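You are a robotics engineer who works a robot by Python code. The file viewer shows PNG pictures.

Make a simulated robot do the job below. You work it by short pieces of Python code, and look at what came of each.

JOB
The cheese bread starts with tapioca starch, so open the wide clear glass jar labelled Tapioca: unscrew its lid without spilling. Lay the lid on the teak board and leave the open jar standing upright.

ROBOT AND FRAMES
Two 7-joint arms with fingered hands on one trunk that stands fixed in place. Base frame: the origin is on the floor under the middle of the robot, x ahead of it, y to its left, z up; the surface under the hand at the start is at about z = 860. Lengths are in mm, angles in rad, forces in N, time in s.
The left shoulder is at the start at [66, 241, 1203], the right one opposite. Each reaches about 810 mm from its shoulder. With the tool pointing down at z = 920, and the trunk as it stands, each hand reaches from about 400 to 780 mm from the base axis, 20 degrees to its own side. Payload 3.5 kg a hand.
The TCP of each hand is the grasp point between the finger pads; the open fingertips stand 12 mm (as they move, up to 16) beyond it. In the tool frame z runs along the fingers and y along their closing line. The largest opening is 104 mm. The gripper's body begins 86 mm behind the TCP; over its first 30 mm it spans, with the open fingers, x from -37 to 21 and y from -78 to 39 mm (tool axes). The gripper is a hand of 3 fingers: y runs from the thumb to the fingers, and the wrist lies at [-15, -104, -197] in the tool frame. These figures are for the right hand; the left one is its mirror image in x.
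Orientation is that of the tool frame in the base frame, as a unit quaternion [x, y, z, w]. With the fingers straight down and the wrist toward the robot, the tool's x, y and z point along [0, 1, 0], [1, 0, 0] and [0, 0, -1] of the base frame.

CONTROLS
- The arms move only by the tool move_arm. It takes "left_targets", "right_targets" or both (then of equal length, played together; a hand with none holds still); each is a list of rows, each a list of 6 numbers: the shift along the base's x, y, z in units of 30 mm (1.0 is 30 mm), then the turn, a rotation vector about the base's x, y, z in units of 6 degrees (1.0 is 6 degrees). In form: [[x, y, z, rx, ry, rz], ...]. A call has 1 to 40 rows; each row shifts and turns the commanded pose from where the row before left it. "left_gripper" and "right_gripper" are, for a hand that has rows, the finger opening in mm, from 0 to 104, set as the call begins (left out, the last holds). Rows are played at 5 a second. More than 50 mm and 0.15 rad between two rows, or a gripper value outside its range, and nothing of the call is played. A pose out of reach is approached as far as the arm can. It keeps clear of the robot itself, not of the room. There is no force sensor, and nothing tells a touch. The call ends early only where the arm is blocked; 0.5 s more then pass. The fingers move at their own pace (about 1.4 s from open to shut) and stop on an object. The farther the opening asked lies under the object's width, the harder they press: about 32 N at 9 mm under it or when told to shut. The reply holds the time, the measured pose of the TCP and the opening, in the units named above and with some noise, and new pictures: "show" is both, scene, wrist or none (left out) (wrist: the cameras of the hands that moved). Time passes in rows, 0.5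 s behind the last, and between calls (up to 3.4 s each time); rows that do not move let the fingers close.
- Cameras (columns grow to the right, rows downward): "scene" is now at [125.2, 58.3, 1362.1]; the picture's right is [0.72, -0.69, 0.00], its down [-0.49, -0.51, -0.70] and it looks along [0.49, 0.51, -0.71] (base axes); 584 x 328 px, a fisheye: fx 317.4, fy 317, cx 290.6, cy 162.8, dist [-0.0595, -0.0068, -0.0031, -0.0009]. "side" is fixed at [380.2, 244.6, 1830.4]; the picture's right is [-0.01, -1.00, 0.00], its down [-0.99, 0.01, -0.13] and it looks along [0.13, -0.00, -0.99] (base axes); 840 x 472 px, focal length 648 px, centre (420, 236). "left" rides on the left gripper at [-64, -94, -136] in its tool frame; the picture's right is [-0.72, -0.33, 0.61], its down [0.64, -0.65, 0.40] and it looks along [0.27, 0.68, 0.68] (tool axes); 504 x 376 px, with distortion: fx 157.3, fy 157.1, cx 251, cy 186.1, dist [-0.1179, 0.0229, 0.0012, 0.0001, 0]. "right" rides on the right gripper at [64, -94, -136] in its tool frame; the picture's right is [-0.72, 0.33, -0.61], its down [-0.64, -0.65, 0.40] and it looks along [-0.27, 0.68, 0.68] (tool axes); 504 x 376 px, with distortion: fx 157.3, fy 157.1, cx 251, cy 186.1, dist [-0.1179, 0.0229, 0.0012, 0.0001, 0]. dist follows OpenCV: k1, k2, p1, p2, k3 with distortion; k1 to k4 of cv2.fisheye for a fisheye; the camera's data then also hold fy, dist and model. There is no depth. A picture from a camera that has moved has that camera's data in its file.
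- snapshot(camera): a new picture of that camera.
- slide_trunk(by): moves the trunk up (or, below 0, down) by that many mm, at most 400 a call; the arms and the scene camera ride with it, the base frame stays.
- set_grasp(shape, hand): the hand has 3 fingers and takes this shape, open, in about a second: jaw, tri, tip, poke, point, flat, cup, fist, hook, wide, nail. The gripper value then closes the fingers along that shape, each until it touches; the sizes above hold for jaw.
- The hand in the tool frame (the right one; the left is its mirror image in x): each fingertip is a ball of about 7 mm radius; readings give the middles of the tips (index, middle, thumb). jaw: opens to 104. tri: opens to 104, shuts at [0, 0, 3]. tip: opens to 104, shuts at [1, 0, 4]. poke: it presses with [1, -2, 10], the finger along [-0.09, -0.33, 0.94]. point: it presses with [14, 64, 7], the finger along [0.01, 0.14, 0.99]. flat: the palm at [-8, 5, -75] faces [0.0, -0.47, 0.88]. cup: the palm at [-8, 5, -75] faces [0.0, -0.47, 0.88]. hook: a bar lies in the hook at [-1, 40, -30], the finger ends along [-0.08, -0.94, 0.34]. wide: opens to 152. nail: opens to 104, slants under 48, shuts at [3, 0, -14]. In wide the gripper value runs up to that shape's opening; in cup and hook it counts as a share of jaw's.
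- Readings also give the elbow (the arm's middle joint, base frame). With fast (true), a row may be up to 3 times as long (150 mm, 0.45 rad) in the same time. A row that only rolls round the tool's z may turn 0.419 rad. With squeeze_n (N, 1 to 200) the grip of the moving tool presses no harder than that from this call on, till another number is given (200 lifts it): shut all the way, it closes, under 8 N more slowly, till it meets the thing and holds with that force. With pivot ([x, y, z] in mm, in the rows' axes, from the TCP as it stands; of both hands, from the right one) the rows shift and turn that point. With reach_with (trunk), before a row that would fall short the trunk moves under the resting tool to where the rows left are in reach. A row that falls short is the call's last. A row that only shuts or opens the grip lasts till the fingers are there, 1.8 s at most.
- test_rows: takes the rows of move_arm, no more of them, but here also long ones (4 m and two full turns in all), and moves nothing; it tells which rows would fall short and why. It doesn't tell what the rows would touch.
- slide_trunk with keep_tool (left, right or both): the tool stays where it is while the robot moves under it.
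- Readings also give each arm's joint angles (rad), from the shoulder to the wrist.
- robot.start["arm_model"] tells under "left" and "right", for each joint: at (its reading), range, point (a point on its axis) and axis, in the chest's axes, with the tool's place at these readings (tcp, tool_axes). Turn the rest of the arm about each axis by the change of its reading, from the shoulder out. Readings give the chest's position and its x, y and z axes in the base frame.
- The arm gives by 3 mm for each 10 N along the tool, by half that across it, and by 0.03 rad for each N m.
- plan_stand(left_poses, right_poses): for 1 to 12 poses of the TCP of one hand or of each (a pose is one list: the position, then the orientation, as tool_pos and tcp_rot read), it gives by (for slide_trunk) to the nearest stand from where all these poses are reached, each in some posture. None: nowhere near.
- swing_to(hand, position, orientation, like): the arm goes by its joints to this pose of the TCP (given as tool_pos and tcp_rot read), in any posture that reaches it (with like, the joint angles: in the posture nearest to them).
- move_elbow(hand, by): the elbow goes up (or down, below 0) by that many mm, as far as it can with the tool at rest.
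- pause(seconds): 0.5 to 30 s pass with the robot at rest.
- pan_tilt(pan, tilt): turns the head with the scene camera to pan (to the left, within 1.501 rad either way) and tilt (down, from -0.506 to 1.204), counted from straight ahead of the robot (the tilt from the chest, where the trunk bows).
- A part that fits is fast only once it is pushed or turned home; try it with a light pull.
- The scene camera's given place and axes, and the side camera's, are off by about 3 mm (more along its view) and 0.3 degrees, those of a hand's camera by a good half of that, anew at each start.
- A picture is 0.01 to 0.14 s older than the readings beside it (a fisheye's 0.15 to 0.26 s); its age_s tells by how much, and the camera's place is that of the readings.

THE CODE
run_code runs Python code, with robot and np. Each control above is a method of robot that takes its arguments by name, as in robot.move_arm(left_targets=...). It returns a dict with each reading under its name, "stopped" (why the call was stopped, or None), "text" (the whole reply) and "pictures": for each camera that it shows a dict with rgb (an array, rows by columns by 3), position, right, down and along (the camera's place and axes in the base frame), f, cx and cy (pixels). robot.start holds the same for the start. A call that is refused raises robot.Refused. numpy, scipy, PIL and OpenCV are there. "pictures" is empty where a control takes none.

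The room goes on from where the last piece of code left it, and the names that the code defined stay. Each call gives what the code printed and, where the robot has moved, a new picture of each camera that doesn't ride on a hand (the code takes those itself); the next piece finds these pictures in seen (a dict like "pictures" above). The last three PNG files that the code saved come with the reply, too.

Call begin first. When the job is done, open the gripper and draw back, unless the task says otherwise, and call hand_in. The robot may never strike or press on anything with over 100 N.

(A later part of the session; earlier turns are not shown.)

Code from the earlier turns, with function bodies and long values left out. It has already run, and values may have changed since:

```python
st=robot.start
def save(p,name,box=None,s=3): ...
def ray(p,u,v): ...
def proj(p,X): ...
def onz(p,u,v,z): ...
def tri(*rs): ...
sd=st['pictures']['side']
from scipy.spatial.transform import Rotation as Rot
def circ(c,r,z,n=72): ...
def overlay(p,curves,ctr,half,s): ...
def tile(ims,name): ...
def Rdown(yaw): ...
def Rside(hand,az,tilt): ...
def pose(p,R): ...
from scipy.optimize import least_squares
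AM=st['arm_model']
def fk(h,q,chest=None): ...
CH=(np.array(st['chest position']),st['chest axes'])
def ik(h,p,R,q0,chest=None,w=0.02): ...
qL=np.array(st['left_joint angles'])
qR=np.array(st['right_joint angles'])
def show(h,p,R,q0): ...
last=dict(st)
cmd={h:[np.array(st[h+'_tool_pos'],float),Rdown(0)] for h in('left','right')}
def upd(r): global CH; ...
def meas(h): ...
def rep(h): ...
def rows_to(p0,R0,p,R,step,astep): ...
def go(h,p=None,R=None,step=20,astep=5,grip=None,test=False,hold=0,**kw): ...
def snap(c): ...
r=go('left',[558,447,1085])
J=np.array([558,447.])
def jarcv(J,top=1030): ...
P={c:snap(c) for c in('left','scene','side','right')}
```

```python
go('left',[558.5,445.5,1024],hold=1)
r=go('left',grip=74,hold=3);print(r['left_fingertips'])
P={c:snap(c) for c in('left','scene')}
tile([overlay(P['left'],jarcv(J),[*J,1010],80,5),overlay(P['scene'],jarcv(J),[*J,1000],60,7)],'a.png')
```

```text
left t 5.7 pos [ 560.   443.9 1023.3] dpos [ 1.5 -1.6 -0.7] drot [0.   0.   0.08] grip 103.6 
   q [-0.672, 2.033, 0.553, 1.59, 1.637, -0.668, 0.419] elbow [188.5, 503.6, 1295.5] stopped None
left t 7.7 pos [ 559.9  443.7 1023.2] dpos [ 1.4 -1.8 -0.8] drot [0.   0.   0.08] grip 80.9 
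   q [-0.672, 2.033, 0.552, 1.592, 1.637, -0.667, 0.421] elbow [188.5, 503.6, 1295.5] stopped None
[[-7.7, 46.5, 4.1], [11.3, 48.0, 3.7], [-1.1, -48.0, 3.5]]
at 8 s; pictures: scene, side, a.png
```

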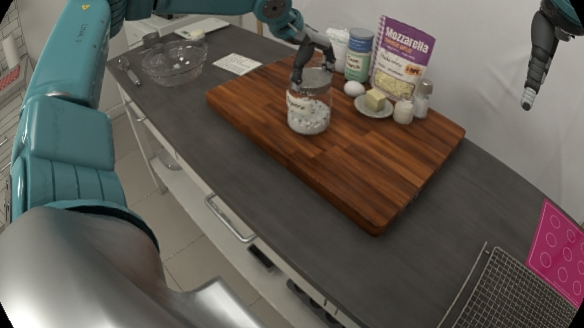

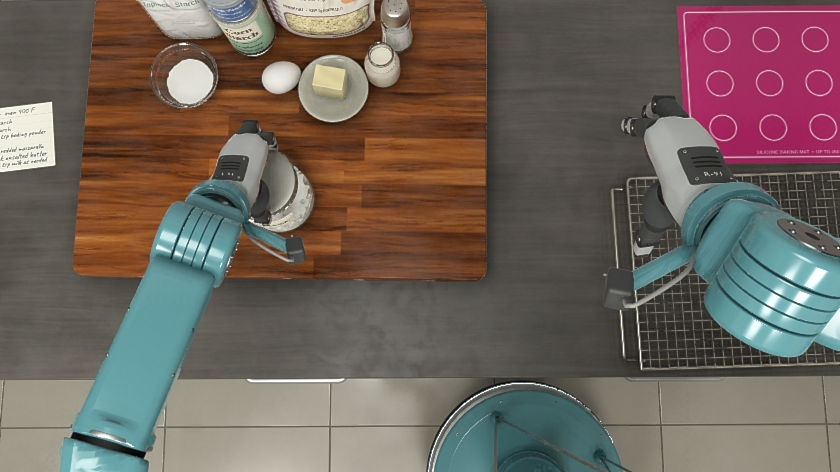

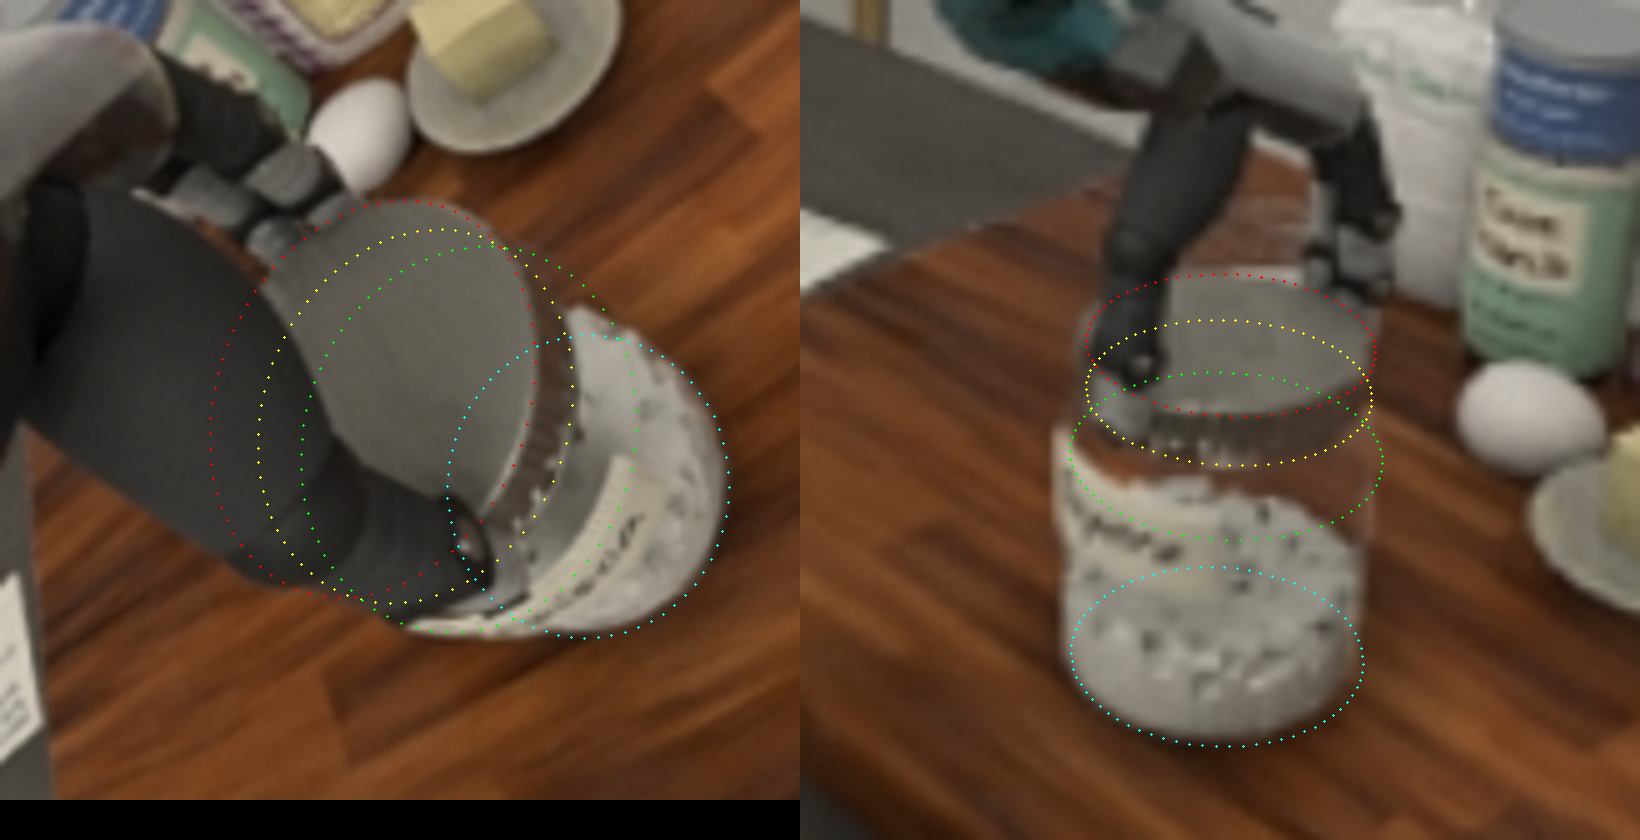

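```python
for P_ in ([520,250,955],[520,280,955]):
  for az in (80,95):
    r=robot.plan_stand(right_poses=[pose(P_,Rside('right',az,15))],left_poses=[pose([P_[0],P_[1],1022],Rdown(y)) for y in (-80,0,30)]);print(P_,az,r['text'])
r=go('left',grip=68,hold=2);print(r['left_fingertips'])
r=go('left',[558.5,445.5,1038],step=4);print(r['left_fingertips'])
P={c:snap(c) for c in('left','scene')}
def jarcv(J,top=1030): return [(circ(J,43.5,top),'red'),(circ(J,43.5,top-17),'yellow'),(circ(J,48.5,top-120),'cyan'),(circ(J,48.5,top-40),'lime')]
tile([overlay(P['left'],jarcv(J,1043),[*J,1020],80,5),overlay(P['scene'],jarcv(J,1043),[*J,1000],60,7)],'a.png')
```

```text
[520, 250, 955] 80 by: -100.0
[520, 250, 955] 95 by: -100.0
[520, 280, 955] 80 by: -100.0
[520, 280, 955] 95 by: -200.0
left t 8.4 pos [ 559.9  443.6 1023.2] dpos [ 1.4 -1.9 -0.8] drot [0.   0.   0.08] grip 80.8 
   q [-0.672, 2.033, 0.553, 1.592, 1.637, -0.667, 0.419] elbow [188.5, 503.6, 1295.5] stopped None
[[-7.7, 46.5, 4.1], [11.3, 48.0, 3.7], [-0.2, -46.9, 2.5]]
left t 9.6 pos [ 559.7  444.3 1038.2] dpos [ 1.2 -1.2  0.2] drot [-0.16  0.    0.08] grip 80.9 
   q [-0.641, 2.03, 0.562, 1.588, 1.662, -0.705, 0.396] elbow [184.9, 504.6, 1297.1] stopped None
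[[-6.5, 46.0, 5.4], [11.3, 48.0, 3.7], [-0.2, -46.9, 2.5]]
at 10 s; pictures: scene, side, a.png
```

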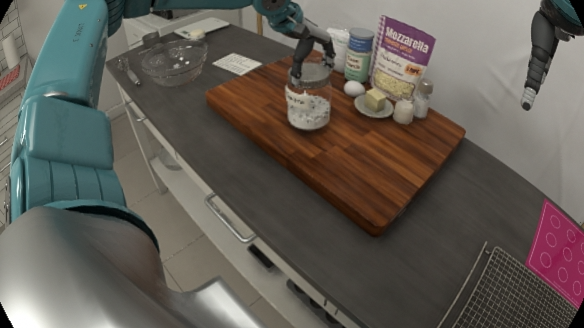

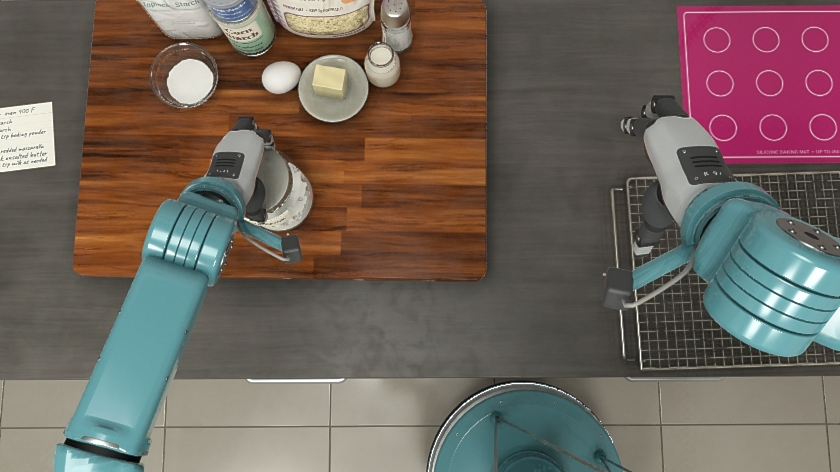

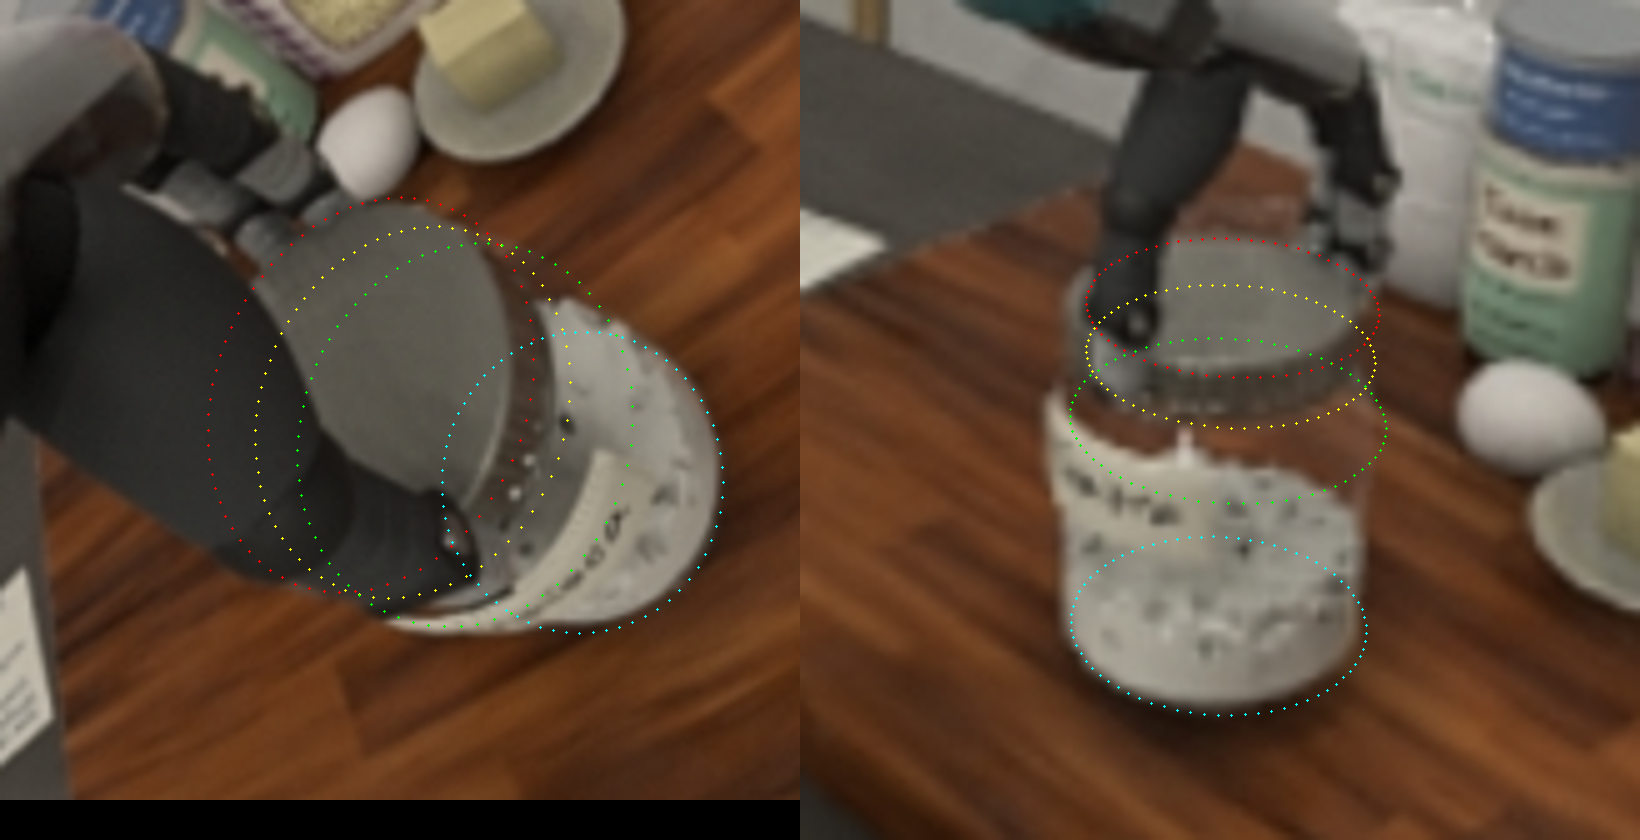

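```python
print(go('left',[520,250,1040],test=True,step=10))
r=go('left',[520,250,1040],step=9);print(r['left_fingertips'])
P={c:snap(c) for c in('left','scene','right')}
J=np.array([520,252.])
tile([overlay(P['left'],jarcv(J,1045),[*J,1020],80,4),overlay(P['scene'],jarcv(J,1045),[*J,1000],64,5),overlay(P['right'],jarcv(J,1045),[*J,1000],64,5)],'a.png')
```

```text
every row is in reach
left fingertips at the last pose, as now bent (base frame): [[566.0, 242.0, 1035.0], [569.0, 260.0, 1036.0], [474.0, 249.0, 1037.0]]
left t 14.5 pos [ 520.7  250.2 1039.6] dpos [ 0.7  0.2 -0.4] drot [0.   0.   0.08] grip 80.2 
   q [-0.625, 2.344, 0.625, 2.042, 1.255, -0.792, 1.314] elbow [235.0, 445.2, 1352.5] stopped None
[[-5.6, 44.9, 3.7], [11.3, 48.0, 3.7], [1.4, -45.8, 3.1]]
at 15 s; pictures: scene, side, a.png
```

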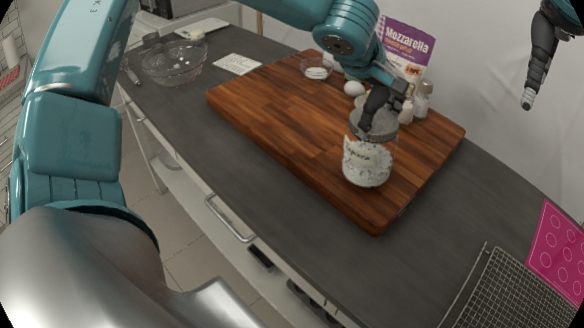

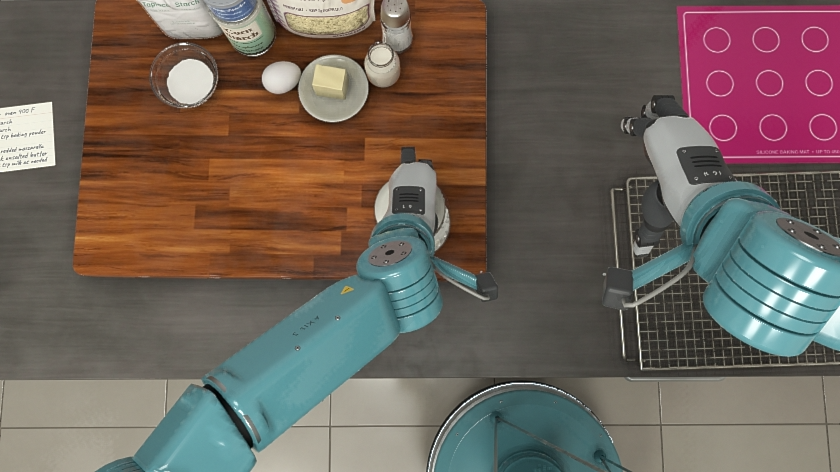

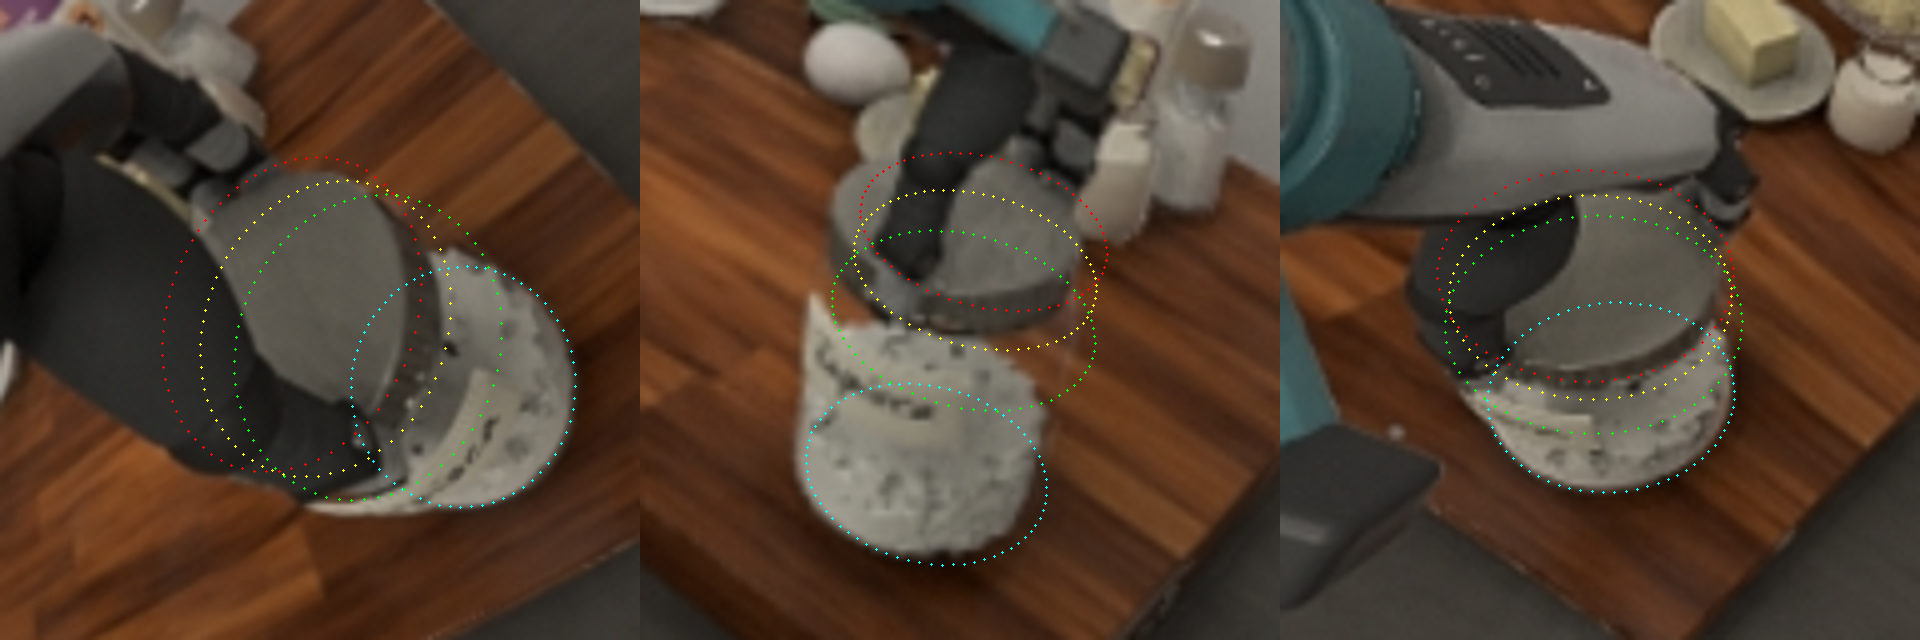

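```python
r=go('left',[520,250,1025],step=3);print(r['left_fingertips'])
r=go('left',grip=104,hold=2);print(r['left_fingertips'])
r=go('left',[520,250,1075],step=10)
P={c:snap(c) for c in('left','scene','right','side')}
tile([overlay(P['left'],jarcv(J),[*J,1000],64,5),overlay(P['scene'],jarcv(J),[*J,980],64,5),overlay(P['right'],jarcv(J),[*J,1000],64,5)],'a.png')
```

```text
left t 16.1 pos [ 520.   249.1 1025.9] dpos [ 0.  -0.9  0.9] drot [ 0.   -0.16  0.  ] grip 79.8 
   q [-0.661, 2.349, 0.621, 2.046, 1.197, -0.78, 1.363] elbow [239.4, 443.8, 1349.0] stopped None
[[-5.6, 44.9, 3.7], [11.3, 48.0, 3.7], [-1.3, -45.2, 3.3]]
left t 21.7 pos [ 518.7  250.3 1023.4] dpos [-1.3  0.3 -1.6] drot [0.   0.   0.08] grip 95.3 
   q [-0.661, 2.347, 0.62, 2.047, 1.194, -0.78, 1.365] elbow [242.1, 446.0, 1346.0] stopped None
[[-6.1, 58.3, 2.6], [11.0, 59.0, 3.3], [0.1, -60.5, 1.4]]
left t 23.1 pos [ 520.8  250.7 1075.4] dpos [0.8 0.7 0.4] drot [0.   0.   0.08] grip 95.3 
   q [-0.545, 2.349, 0.644, 2.019, 1.395, -0.827, 1.21] elbow [224.5, 441.9, 1366.7] stopped None
at 24 s; pictures: scene, side, a.png
```

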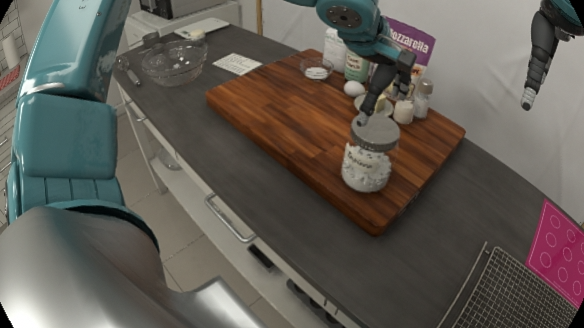

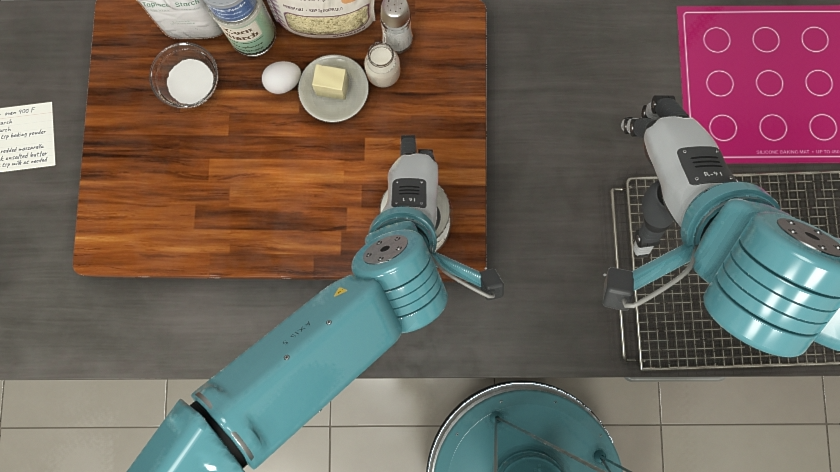

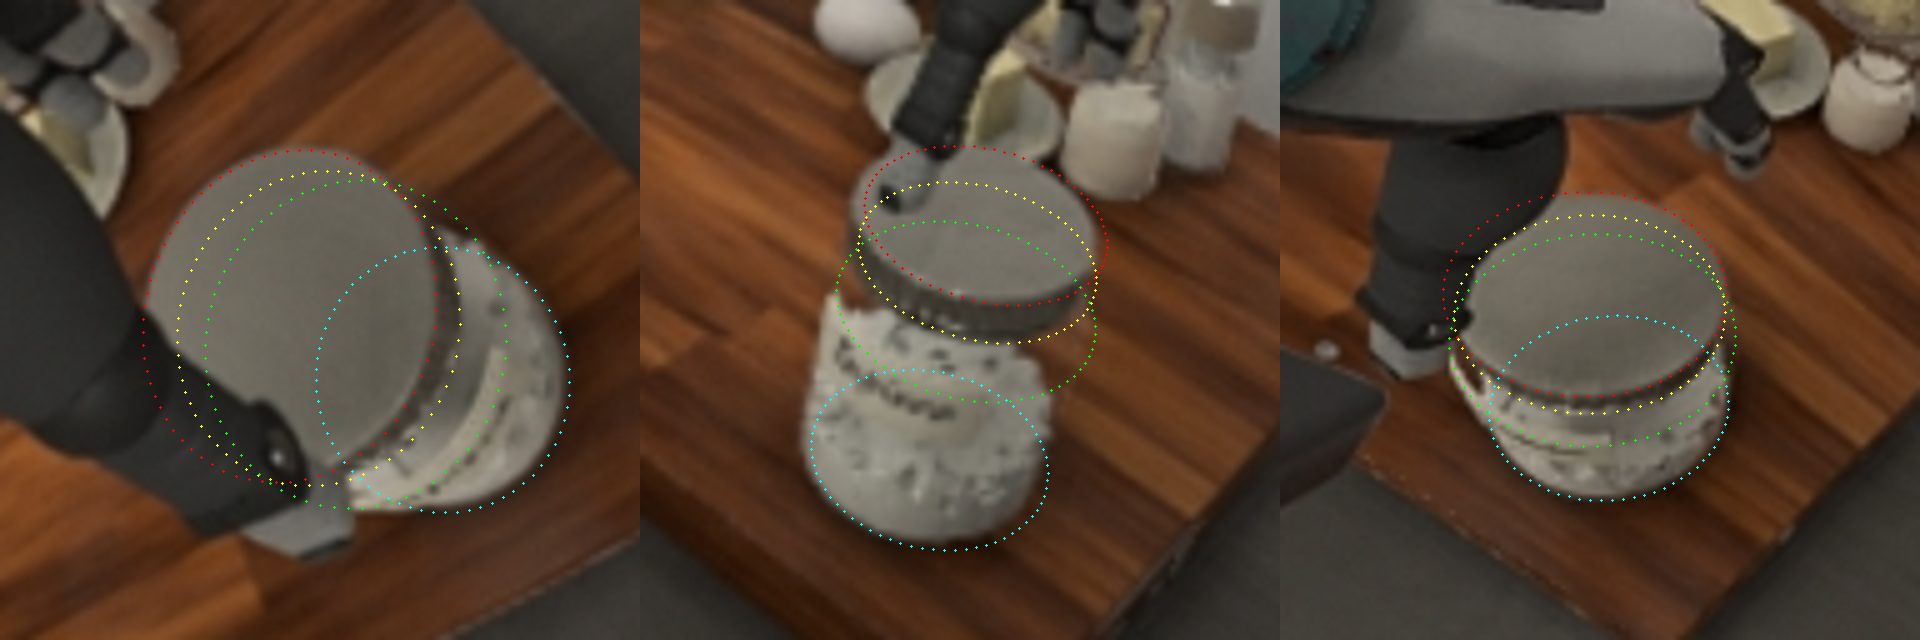

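```python
print(r['text'])
u,v=proj(P['right'],[*J,1000])[0];u=int(u-64)+(1327-1280)/5;v=int(v-64)+350/5
print(u,v,onz(P['right'],u,v,902))
S=onz(P['right'],u,v,902)
tile([overlay(P['right'],[],S,30,8),overlay(st['pictures']['right'],[],S,30,8),overlay(P['scene'],[],S,30,8),overlay(P['left'],[],S,30,8)],'a.png')
save(P['right'],'b.png',None,2.5)
```

```text
time: 23.1
left_tool_pos: [520.8, 250.7, 1075.4]
left_tcp_rot: [0.707, 0.708, 0.0, 0.0]
left_grip_width: 95.3
left_shape: jaw
left_fingertips: [[-6.1, 58.3, 2.6], [11.0, 59.0, 3.3], [0.1, -60.5, 1.4]]
left_joint angles: [-0.545, 2.349, 0.644, 2.019, 1.395, -0.827, 1.21]
left_elbow: [224.5, 441.9, 1366.7]
right_tool_pos: [507.3, 42.3, 1234.9]
right_tcp_rot: [0.707, 0.707, 0.0, 0.0]
right_grip_width: 103.8
right_shape: jaw
right_fingertips: [[6.6, 58.3, 3.2], [-10.8, 58.7, 3.8], [-0.1, -59.4, 2.0]]
right_joint angles: [2.112, 0.045, -1.325, 1.36, -1.85, 1.747, -1.88]
right_elbow: [340.2, -226.6, 1333.2]
left joints allow a turn about the tool's z of: [2.269, -1.222]
trunk travel left (down, up): [-300.0, 454.0]
chest position: [46.2, -0.1, 1209.2]
chest axes: [[0.9921, 0.0, -0.1254], [0.0, 1.0, 0.0], [0.1254, 0.0, 0.9921]]
head pan, tilt: [0.805, 0.794]
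49.4 185.0 [470.59 347.48 902.  ]
at 24 s; pictures: a.png, b.png
```

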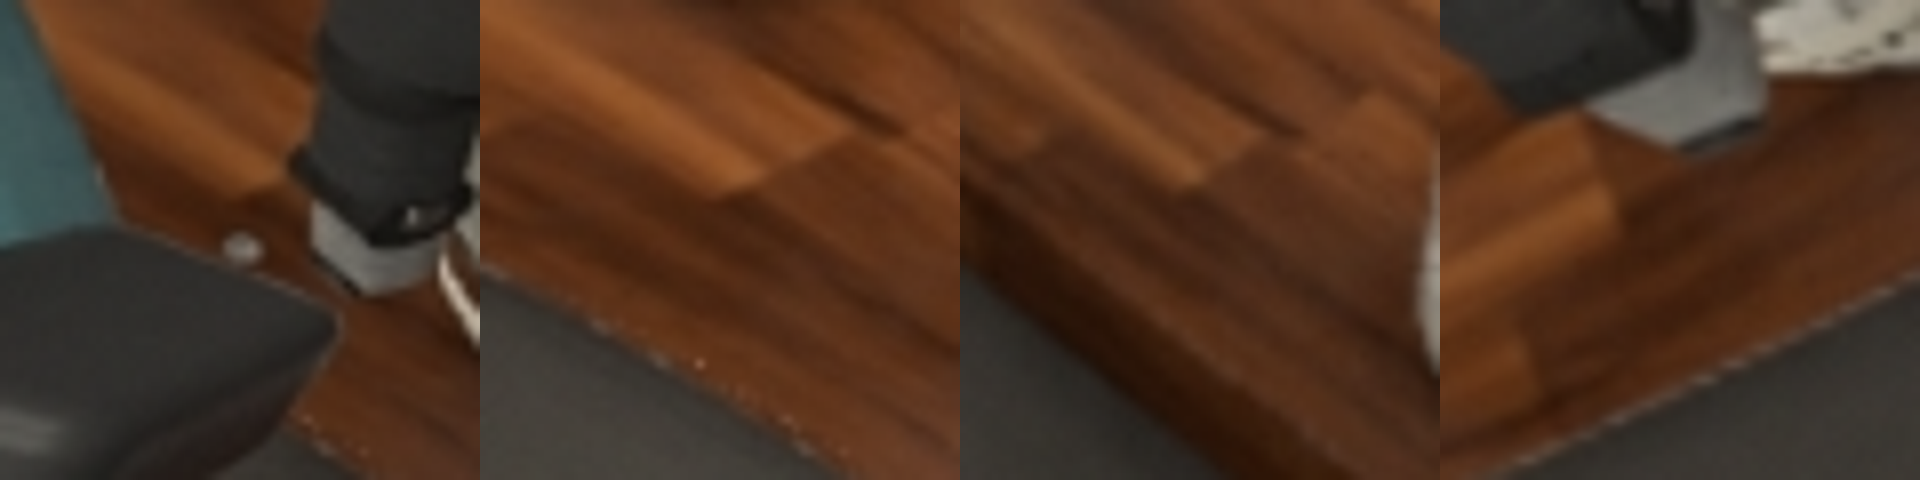

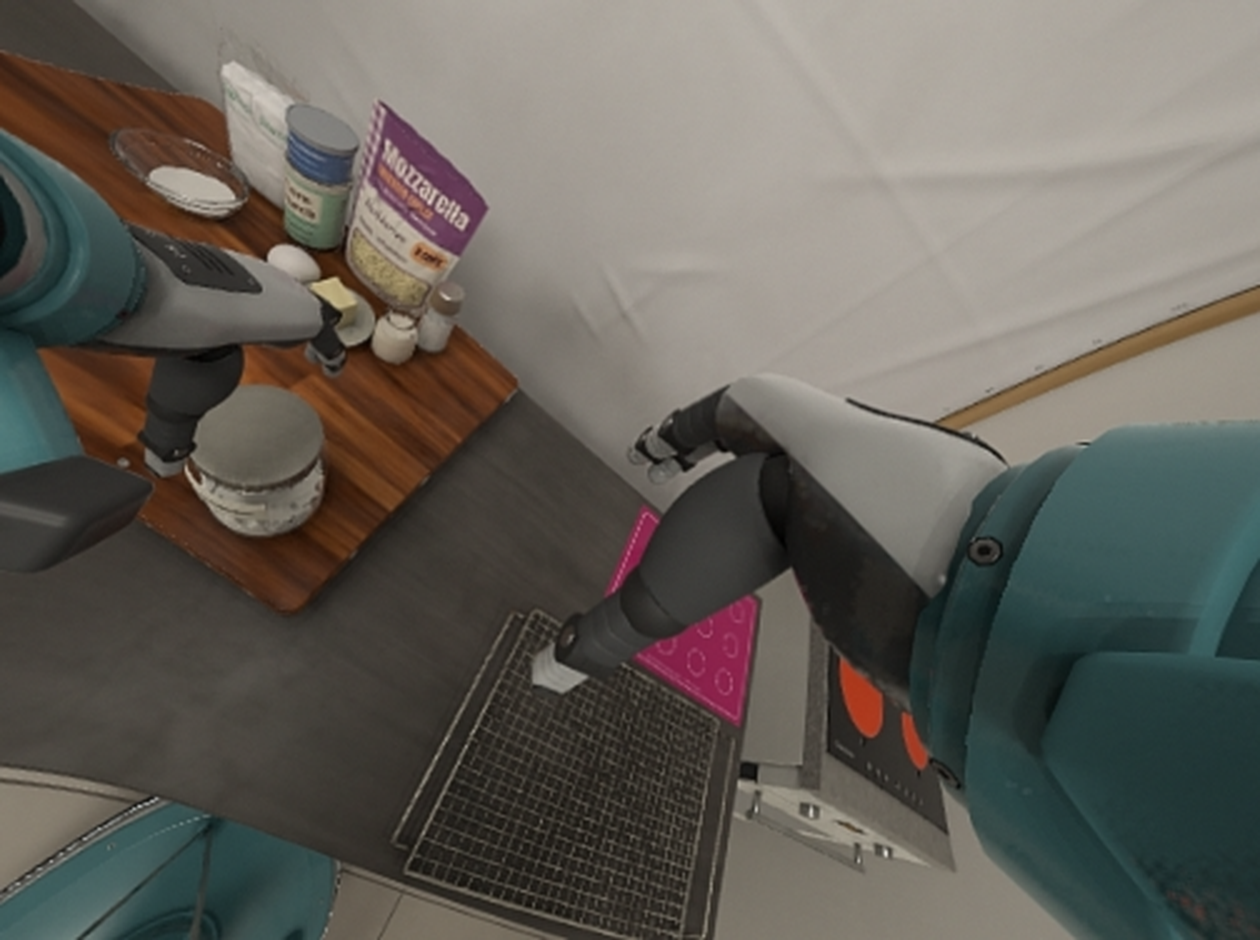

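```python
go('left',[500,400,1200],step=20)
r=upd(robot.set_grasp(shape='jaw',hand='left'));print(r['left_grip_width'],r['left_fingertips'])
r=upd(robot.slide_trunk(by=-100));print(r['text'])
for h in cmd: cmd[h]=list(meas(h))
Rs=Rside('right',90,15)
for P_ in ([500,20,1100],[520,130,990],[520,258,955]):
    q,e,el=show('right',P_,Rs,np.array([.8,0,-.6,1.4,0,0,1.]));print(P_,q,round(e,1),el)
```

```text
left t 28.1 pos [ 498.4  399.5 1200.1] dpos [-1.6 -0.5  0.1] drot [-0.16  0.    0.08] grip 95.3 
   q [-0.202, 2.028, 0.637, 1.733, 1.775, -1.155, 0.457] elbow [136.9, 504.5, 1334.6] stopped None
95.3 [[-6.1, 58.3, 2.6], [11.0, 59.0, 3.3], [0.1, -60.5, 1.4]]
time: 31.0
left_tool_pos: [498.3, 399.4, 1101.1]
left_tcp_rot: [0.707, 0.708, -0.001, -0.001]
left_grip_width: 95.3
left_shape: jaw
left_fingertips: [[-6.1, 58.3, 2.6], [11.0, 59.0, 3.3], [0.1, -60.5, 1.4]]
left_joint angles: [0.11, 2.0, 0.468, 1.843, 1.796, -1.176, 0.478]
left_elbow: [140.7, 509.6, 1235.0]
right_tool_pos: [506.3, 40.7, 1135.2]
right_tcp_rot: [0.708, 0.707, 0.0, 0.001]
right_grip_width: 103.8
right_shape: jaw
right_fingertips: [[6.6, 58.3, 3.2], [-10.8, 58.7, 3.8], [-0.1, -59.4, 2.0]]
right_joint angles: [2.299, 0.08, -1.377, 1.484, -1.731, 1.738, -1.765]
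right_elbow: [361.9, -235.5, 1251.1]
trunk travel left (down, up): [-200.0, 554.0]
chest position: [79.5, 0.2, 1104.6]
chest axes: [[0.9751, 0.0, -0.2218], [0.0, 1.0, 0.0001], [0.2218, -0.0001, 0.9751]]
head pan, tilt: [0.805, 0.794]
[500, 20, 1100] [ 1.01  0.34 -0.48  2.24  0.82 -1.21  1.64] 0.1 [ 321.66 -328.02  914.39]
[520, 130, 990] [ 0.75  0.01 -0.64  1.97  0.46 -0.98  1.4 ] 0.0 [ 269.95 -226.19  850.43]
[520, 258, 955] [ 0.7  -0.35 -0.72  1.56  0.2  -0.79  1.32] 0.0 [ 245.37 -118.74  864.4 ]
at 31 s; pictures: scene, side
```

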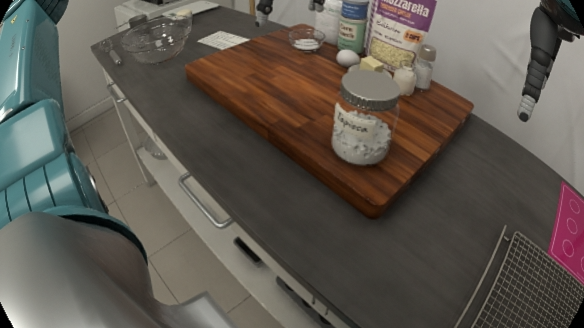

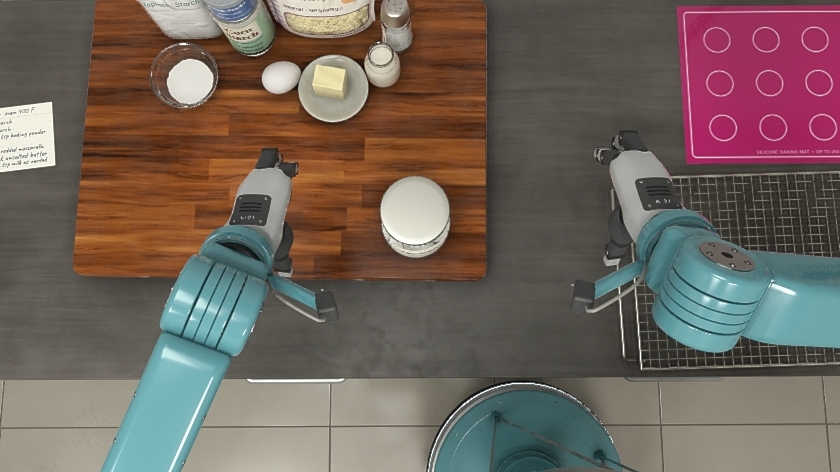

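```python
r=go('left',grip=70,hold=3);print(r['left_fingertips'])
r=go('left',grip=104,hold=3);print(r['left_fingertips'])
print('counter edge',onz(sd,500,378,860),onz(sd,700,376,860),'rack',onz(sd,612,190,880),onz(sd,625,365,880))
def ike(h,p,R,q0,ez):
    rg=np.array(AM[h]['range']);lo=rg[:,0]+.05;hi=rg[:,1]-.05
    q0=np.clip(q0,lo+1e-3,hi-1e-3);Rm=R.as_matrix();p=np.array(p,float)
    def f(q):
        a,b,pts=fk(h,q)
        return np.r_[(a-p)/100,2*Rot.from_matrix(b@Rm.T).as_rotvec(),.1*(pts[3][2]-ez)/100]
    s=least_squares(f,q0,bounds=(lo,hi),max_nfev=60)
    return s.x,np.linalg.norm(s.fun[:6])*100,fk(h,s.x)[2]
for az,t in((90,15),(100,15),(100,25)):
  Rs=Rside('right',az,t);z=Rs.apply([0,0,1])
  for back in (0,110):
    q=np.array([.8,0,-.6,1.4,0,0,1.])
    for ez in (900,960,1020,1080):
        q,e,pts=ike('right',np.array([520,258,955])-back*z,Rs,q,ez);print(az,t,back,q,round(e,1),pts[3],pts[5])
```

```text
left t 34.8 pos [ 499.3  400.  1101. ] dpos [ 1.   0.6 -0.1] drot [-0.    0.   -0.08] grip 71.0 
   q [0.106, 2.0, 0.468, 1.843, 1.794, -1.173, 0.48] elbow [140.7, 509.6, 1235.0] stopped None
[[-5.7, 42.3, 4.6], [10.8, 41.8, 3.6], [-0.9, -43.2, 2.5]]
left t 36.2 pos [ 499.3  400.  1101. ] dpos [ 1.   0.6 -0.1] drot [-0.    0.   -0.08] grip 96.4 
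   q [0.106, 2.0, 0.468, 1.843, 1.794, -1.173, 0.48] elbow [140.7, 509.6, 1235.0] stopped None
[[-5.8, 58.6, 2.6], [10.8, 59.3, 4.8], [-0.2, -60.3, 1.3]]
counter edge [299.74 127.67 860.  ] [ 301.09 -165.9   860.  ] rack [575.64 -43.12 880.  ] [318.81 -50.38 880.  ]
90 15 0 [ 1.01 -0.1  -1.08  1.57  0.14 -0.72  1.93] 0.0 [ 320.32 -183.21  900.  ] [415.58  63.59 991.47]
90 15 0 [ 1.3  -0.   -1.39  1.57  0.06 -0.68  2.43] 0.0 [ 366.89 -210.25  960.  ] [415.57  63.6  991.48]
90 15 0 [ 1.53  0.01 -1.65  1.57 -0.02 -0.68  2.84] 0.0 [ 390.85 -213.76 1020.  ] [415.56  63.61 991.48]
90 15 0 [ 1.61  0.   -1.72  1.57 -0.04 -0.68  2.95] 1.0 [ 395.2  -211.62 1038.94] [415.77  63.7  992.77]
90 15 110 [ 1.01  0.21 -0.99  1.92  0.35 -0.81  1.88] 0.0 [ 324.15 -278.48  900.  ] [ 415.58  -42.66 1019.94]
90 15 110 [ 1.27  0.33 -1.27  1.92  0.24 -0.72  2.29] 0.0 [ 359.14 -310.19  960.  ] [ 415.57  -42.65 1019.95]
90 15 110 [ 1.51  0.36 -1.54  1.92  0.11 -0.67  2.67] 0.0 [ 380.69 -320.39 1020.  ] [ 415.57  -42.65 1019.95]
90 15 110 [ 1.69  0.35 -1.73  1.92 -0.   -0.67  2.95] 0.3 [ 390.51 -317.73 1065.53] [ 415.64  -42.62 1020.42]
100 15 0 [ 1.   -0.12 -0.96  1.48  0.56 -0.63  1.46] 0.0 [ 319.84 -181.39  900.  ] [450.93  48.41 991.46]
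100 15 0 [ 1.29  0.02 -1.32  1.48  0.41 -0.46  2.05] 0.0 [ 367.55 -216.94  960.  ] [450.92  48.42 991.48]
100 15 0 [ 1.53  0.04 -1.61  1.48  0.11 -0.39  2.67] 0.0 [ 391.57 -223.64 1020.  ] [450.91  48.42 991.48]
100 15 0 [ 1.64  0.03 -1.74  1.48 -0.04 -0.39  2.95] 0.8 [ 397.6  -220.64 1047.74] [451.02  48.53 992.54]
100 15 110 [ 1.01  0.15 -0.84  1.73  0.81 -0.73  1.36] 0.0 [ 326.1  -264.66  900.  ] [ 469.38  -56.23 1019.93]
100 15 110 [ 1.26  0.31 -1.18  1.73  0.74 -0.5   1.76] 0.0 [ 360.03 -306.84  960.  ] [ 469.38  -56.23 1019.94]
100 15 110 [ 1.51  0.37 -1.48  1.73  0.47 -0.35  2.27] 0.0 [ 380.33 -321.6  1020.  ] [ 469.37  -56.22 1019.95]
100 15 110 [ 1.73  0.36 -1.75  1.73 -0.   -0.3   2.95] 0.1 [ 391.13 -319.18 1075.54] [ 469.37  -56.2  1020.1 ]
100 25 0 [ 0.97 -0.23 -0.82  1.49  0.49 -0.9   1.27] 0.0 [ 309.08 -150.17  900.  ] [ 449.32   57.55 1024.66]
100 25 0 [ 1.28 -0.04 -1.21  1.49  0.56 -0.7   1.75] 0.0 [ 365.8  -201.67  960.  ] [ 449.31   57.56 1024.67]
100 25 0 [ 1.52  0.02 -1.5   1.49  0.51 -0.56  2.14] 0.0 [ 391.06 -216.19 1020.  ] [ 449.31   57.56 1024.68]
100 25 0 [ 1.75  0.   -1.76  1.49  0.35 -0.45  2.6 ] 0.0 [ 400.84 -212.52 1080.  ] [ 449.3    57.57 1024.68]
100 25 110 [ 1.   -0.04 -0.66  1.74  0.69 -1.09  1.22] 0.0 [ 325.7  -211.52  900.  ] [ 466.63  -40.63 1071.15]
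100 25 110 [ 1.26  0.2  -1.02  1.74  0.8  -0.83  1.56] 0.0 [ 365.94 -276.98  960.  ] [ 466.63  -40.63 1071.16]
100 25 110 [ 1.5   0.3  -1.31  1.74  0.79 -0.64  1.84] 0.0 [ 385.   -303.44 1020.  ] [ 466.62  -40.62 1071.16]
100 25 110 [ 1.73  0.33 -1.59  1.74  0.7  -0.47  2.17] 0.0 [ 393.64 -310.71 1080.  ] [ 466.62  -40.62 1071.17]
at 36 s; pictures: scene, side
```

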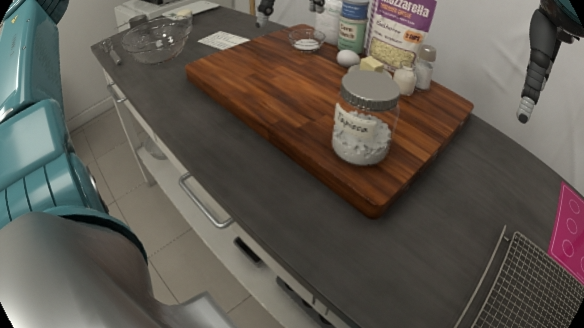

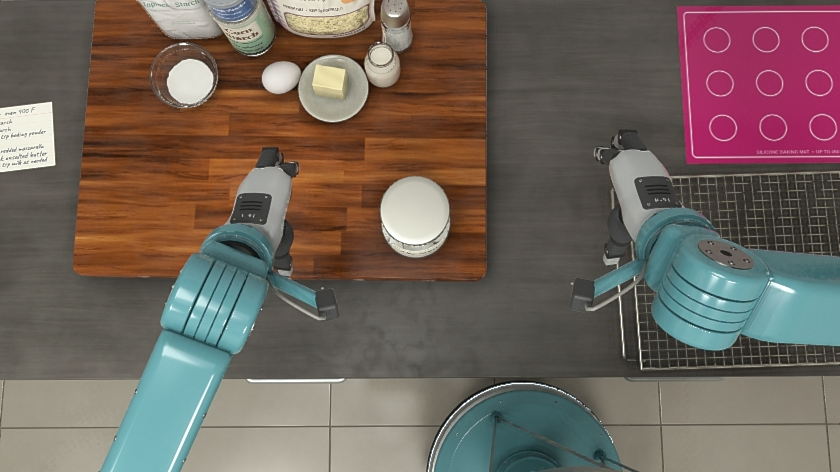

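```python
Rs=Rside('right',98,20);zs=Rs.apply([0,0,1])
pp=np.array([520,20,1130.])
q0=np.array(last['right_joint angles'])
for g in ([1.6,.3,-1.3,1.9,.8,-.7,1.9],[1.6,.3,-1.3,1.9,-2.3,.7,-1.3]):
    q,e,pts=ike('right',pp,Rs,np.array(g),1120);print(q,e,pts[3],pts[5])
    for s in np.linspace(0,1,7):
        a,b,pts=fk('right',q0+(q-q0)*s);print('   ',a,pts[3],pts[5])
```

```text
[ 1.86  0.78 -1.35  2.02  1.29 -0.54  1.79] 1.2679732083020847e-11 [ 332.68 -432.49 1120.  ] [ 443.11 -183.17 1183.27]
    [ 506.75   43.6  1134.58] [ 362.69 -235.85 1250.32] [ 402.47   28.95 1331.9 ]
    [ 427.16  116.24 1127.54] [ 371.53 -271.26 1230.01] [ 422.67   -8.83 1312.91]
    [ 384.65  148.47 1194.08] [ 374.95 -306.24 1207.78] [ 437.88  -46.28 1290.34]
    [ 412.9   137.9  1256.92] [ 372.7  -340.31 1184.64] [ 447.67  -82.9  1265.11]
    [ 472.81  103.19 1262.04] [ 364.77 -373.   1161.62] [ 451.8  -118.21 1238.2 ]
    [ 516.48   61.86 1212.44] [ 351.31 -403.87 1139.75] [ 450.23 -151.77 1210.6 ]
    [ 520.   20. 1130.] [ 332.68 -432.49 1120.  ] [ 443.11 -183.17 1183.27]
[ 1.86  0.78 -1.35  2.02 -1.85  0.54 -1.35] 1.4640601917562758e-12 [ 332.67 -432.5  1120.  ] [ 443.07 -183.16 1183.24]
    [ 506.75   43.6  1134.58] [ 362.69 -235.85 1250.32] [ 402.47   28.95 1331.9 ]
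    [ 525.51   50.28 1123.3 ] [ 371.53 -271.26 1230.01] [ 422.67   -8.83 1312.92]
    [ 537.42   53.62 1116.75] [ 374.94 -306.24 1207.78] [ 437.88  -46.28 1290.34]
    [ 542.67   52.63 1114.67] [ 372.7  -340.31 1184.64] [ 447.67  -82.9  1265.1 ]
    [ 541.41   46.74 1116.59] [ 364.77 -373.01 1161.62] [ 451.79 -118.21 1238.18]
    [ 533.79   35.79 1121.91] [ 351.3  -403.88 1139.75] [ 450.21 -151.77 1210.57]
    [ 520.   20. 1130.] [ 332.67 -432.5  1120.  ] [ 443.07 -183.16 1183.24]
at 36 s; pictures: none, as the robot has not moved
```

```python
q,e,pts=ike('right',pp,Rs,np.array([1.6,.3,-1.3,1.9,.8,-.7,1.9]),1120)
r=upd(robot.swing_to(hand='right',position=[float(x) for x in pp],orientation=[float(x) for x in Rs.as_quat()],like=[float(x) for x in q]))
cmd['right']=[pp.copy(),Rs];rep('right')
r=upd(robot.set_grasp(shape='wide',hand='right'));print(r['text'])
```

```text
right t 42.7 pos [ 521.3   20.1 1129.4] dpos [ 1.3  0.1 -0.6] drot [0.17 0.34 0.15] grip 103.6 
   q [2.044, 0.794, -1.585, 2.016, 1.302, -0.394, 1.876] elbow [322.3, -433.0, 1155.8] stopped None
time: 43.7
left_tool_pos: [498.8, 399.9, 1100.8]
left_tcp_rot: [0.707, 0.707, -0.001, -0.001]
left_grip_width: 96.4
left_shape: jaw
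left_fingertips: [[-5.8, 58.6, 2.6], [10.8, 59.3, 4.8], [-0.2, -60.3, 1.3]]
left_joint angles: [0.108, 1.997, 0.469, 1.845, 1.792, -1.176, 0.48]
left_elbow: [141.7, 511.8, 1234.3]
right_tool_pos: [521.1, 20.1, 1129.0]
right_tcp_rot: [0.537, 0.618, 0.376, -0.434]
right_grip_width: 148.9
right_shape: wide
right_fingertips: [[6.9, 83.0, -13.3], [-11.1, 81.0, -11.3], [-0.1, -82.6, -14.6]]
right_joint angles: [2.042, 0.794, -1.585, 2.016, 1.299, -0.394, 1.876]
right_elbow: [322.3, -433.0, 1155.8]
trunk travel left (down, up): [-200.0, 554.0]
chest position: [80.2, 0.7, 1104.4]
chest axes: [[0.9749, 0.0, -0.2225], [0.0, 1.0, 0.0], [0.2225, 0.0, 0.9749]]
head pan, tilt: [0.805, 0.794]
at 44 s; pictures: scene, side
```

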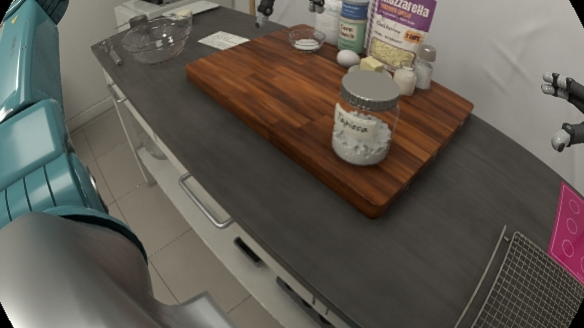

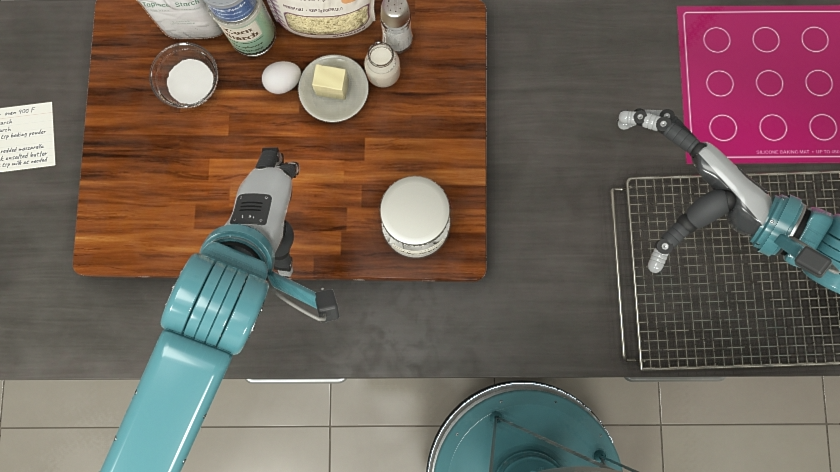

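```python
sd2=seen['side']
print(onz(sd2,414.5,209.5,1030), onz(sd,180+485/6-.5,110+430/6-.5,1030))
J=np.array([520,251.])
G=np.array([J[0],J[1],957.])
pre=G-120*zs
go('right',(cmd['right'][0]+pre)/2,step=15)
assert last['right_elbow'][2]>1000
print(go('right',pre,step=12,test=True))
go('right',pre,step=12)
P={c:snap(c) for c in('left','scene','right','side')}
tile([overlay(P['right'],jarcv(J),[*J,970],80,5),overlay(P['side'],jarcv(J),[*J,980],50,8),overlay(P['left'],jarcv(J),[*J,970],64,5)],'a.png')
```

```text
[ 521.21  250.75 1030.  ] [ 558.44  444.82 1030.  ]
right t 47.3 pos [ 528.4   79.2 1063.2] dpos [ 0.55 -0.47 -0.82] drot [ 0.02 -0.07  0.17] grip 151.1 
   q [1.772, 0.607, -1.489, 1.96, 0.852, -0.466, 2.117] elbow [364.6, -388.9, 1096.1] stopped None
every row is in reach
right fingertips at the last pose, as now bent (base frame): [[620.0, 140.0, 1009.0], [620.0, 135.0, 993.0], [456.0, 114.0, 1004.0]]
right t 49.5 pos [535.6 138.8 998.7] dpos [-0.09 -0.53  0.66] drot [0.26 0.06 0.14] grip 151.1 
   q [1.555, 0.401, -1.454, 1.808, 0.59, -0.489, 2.168] elbow [382.6, -332.2, 1037.5] stopped None
at 50 s; pictures: scene, side
```

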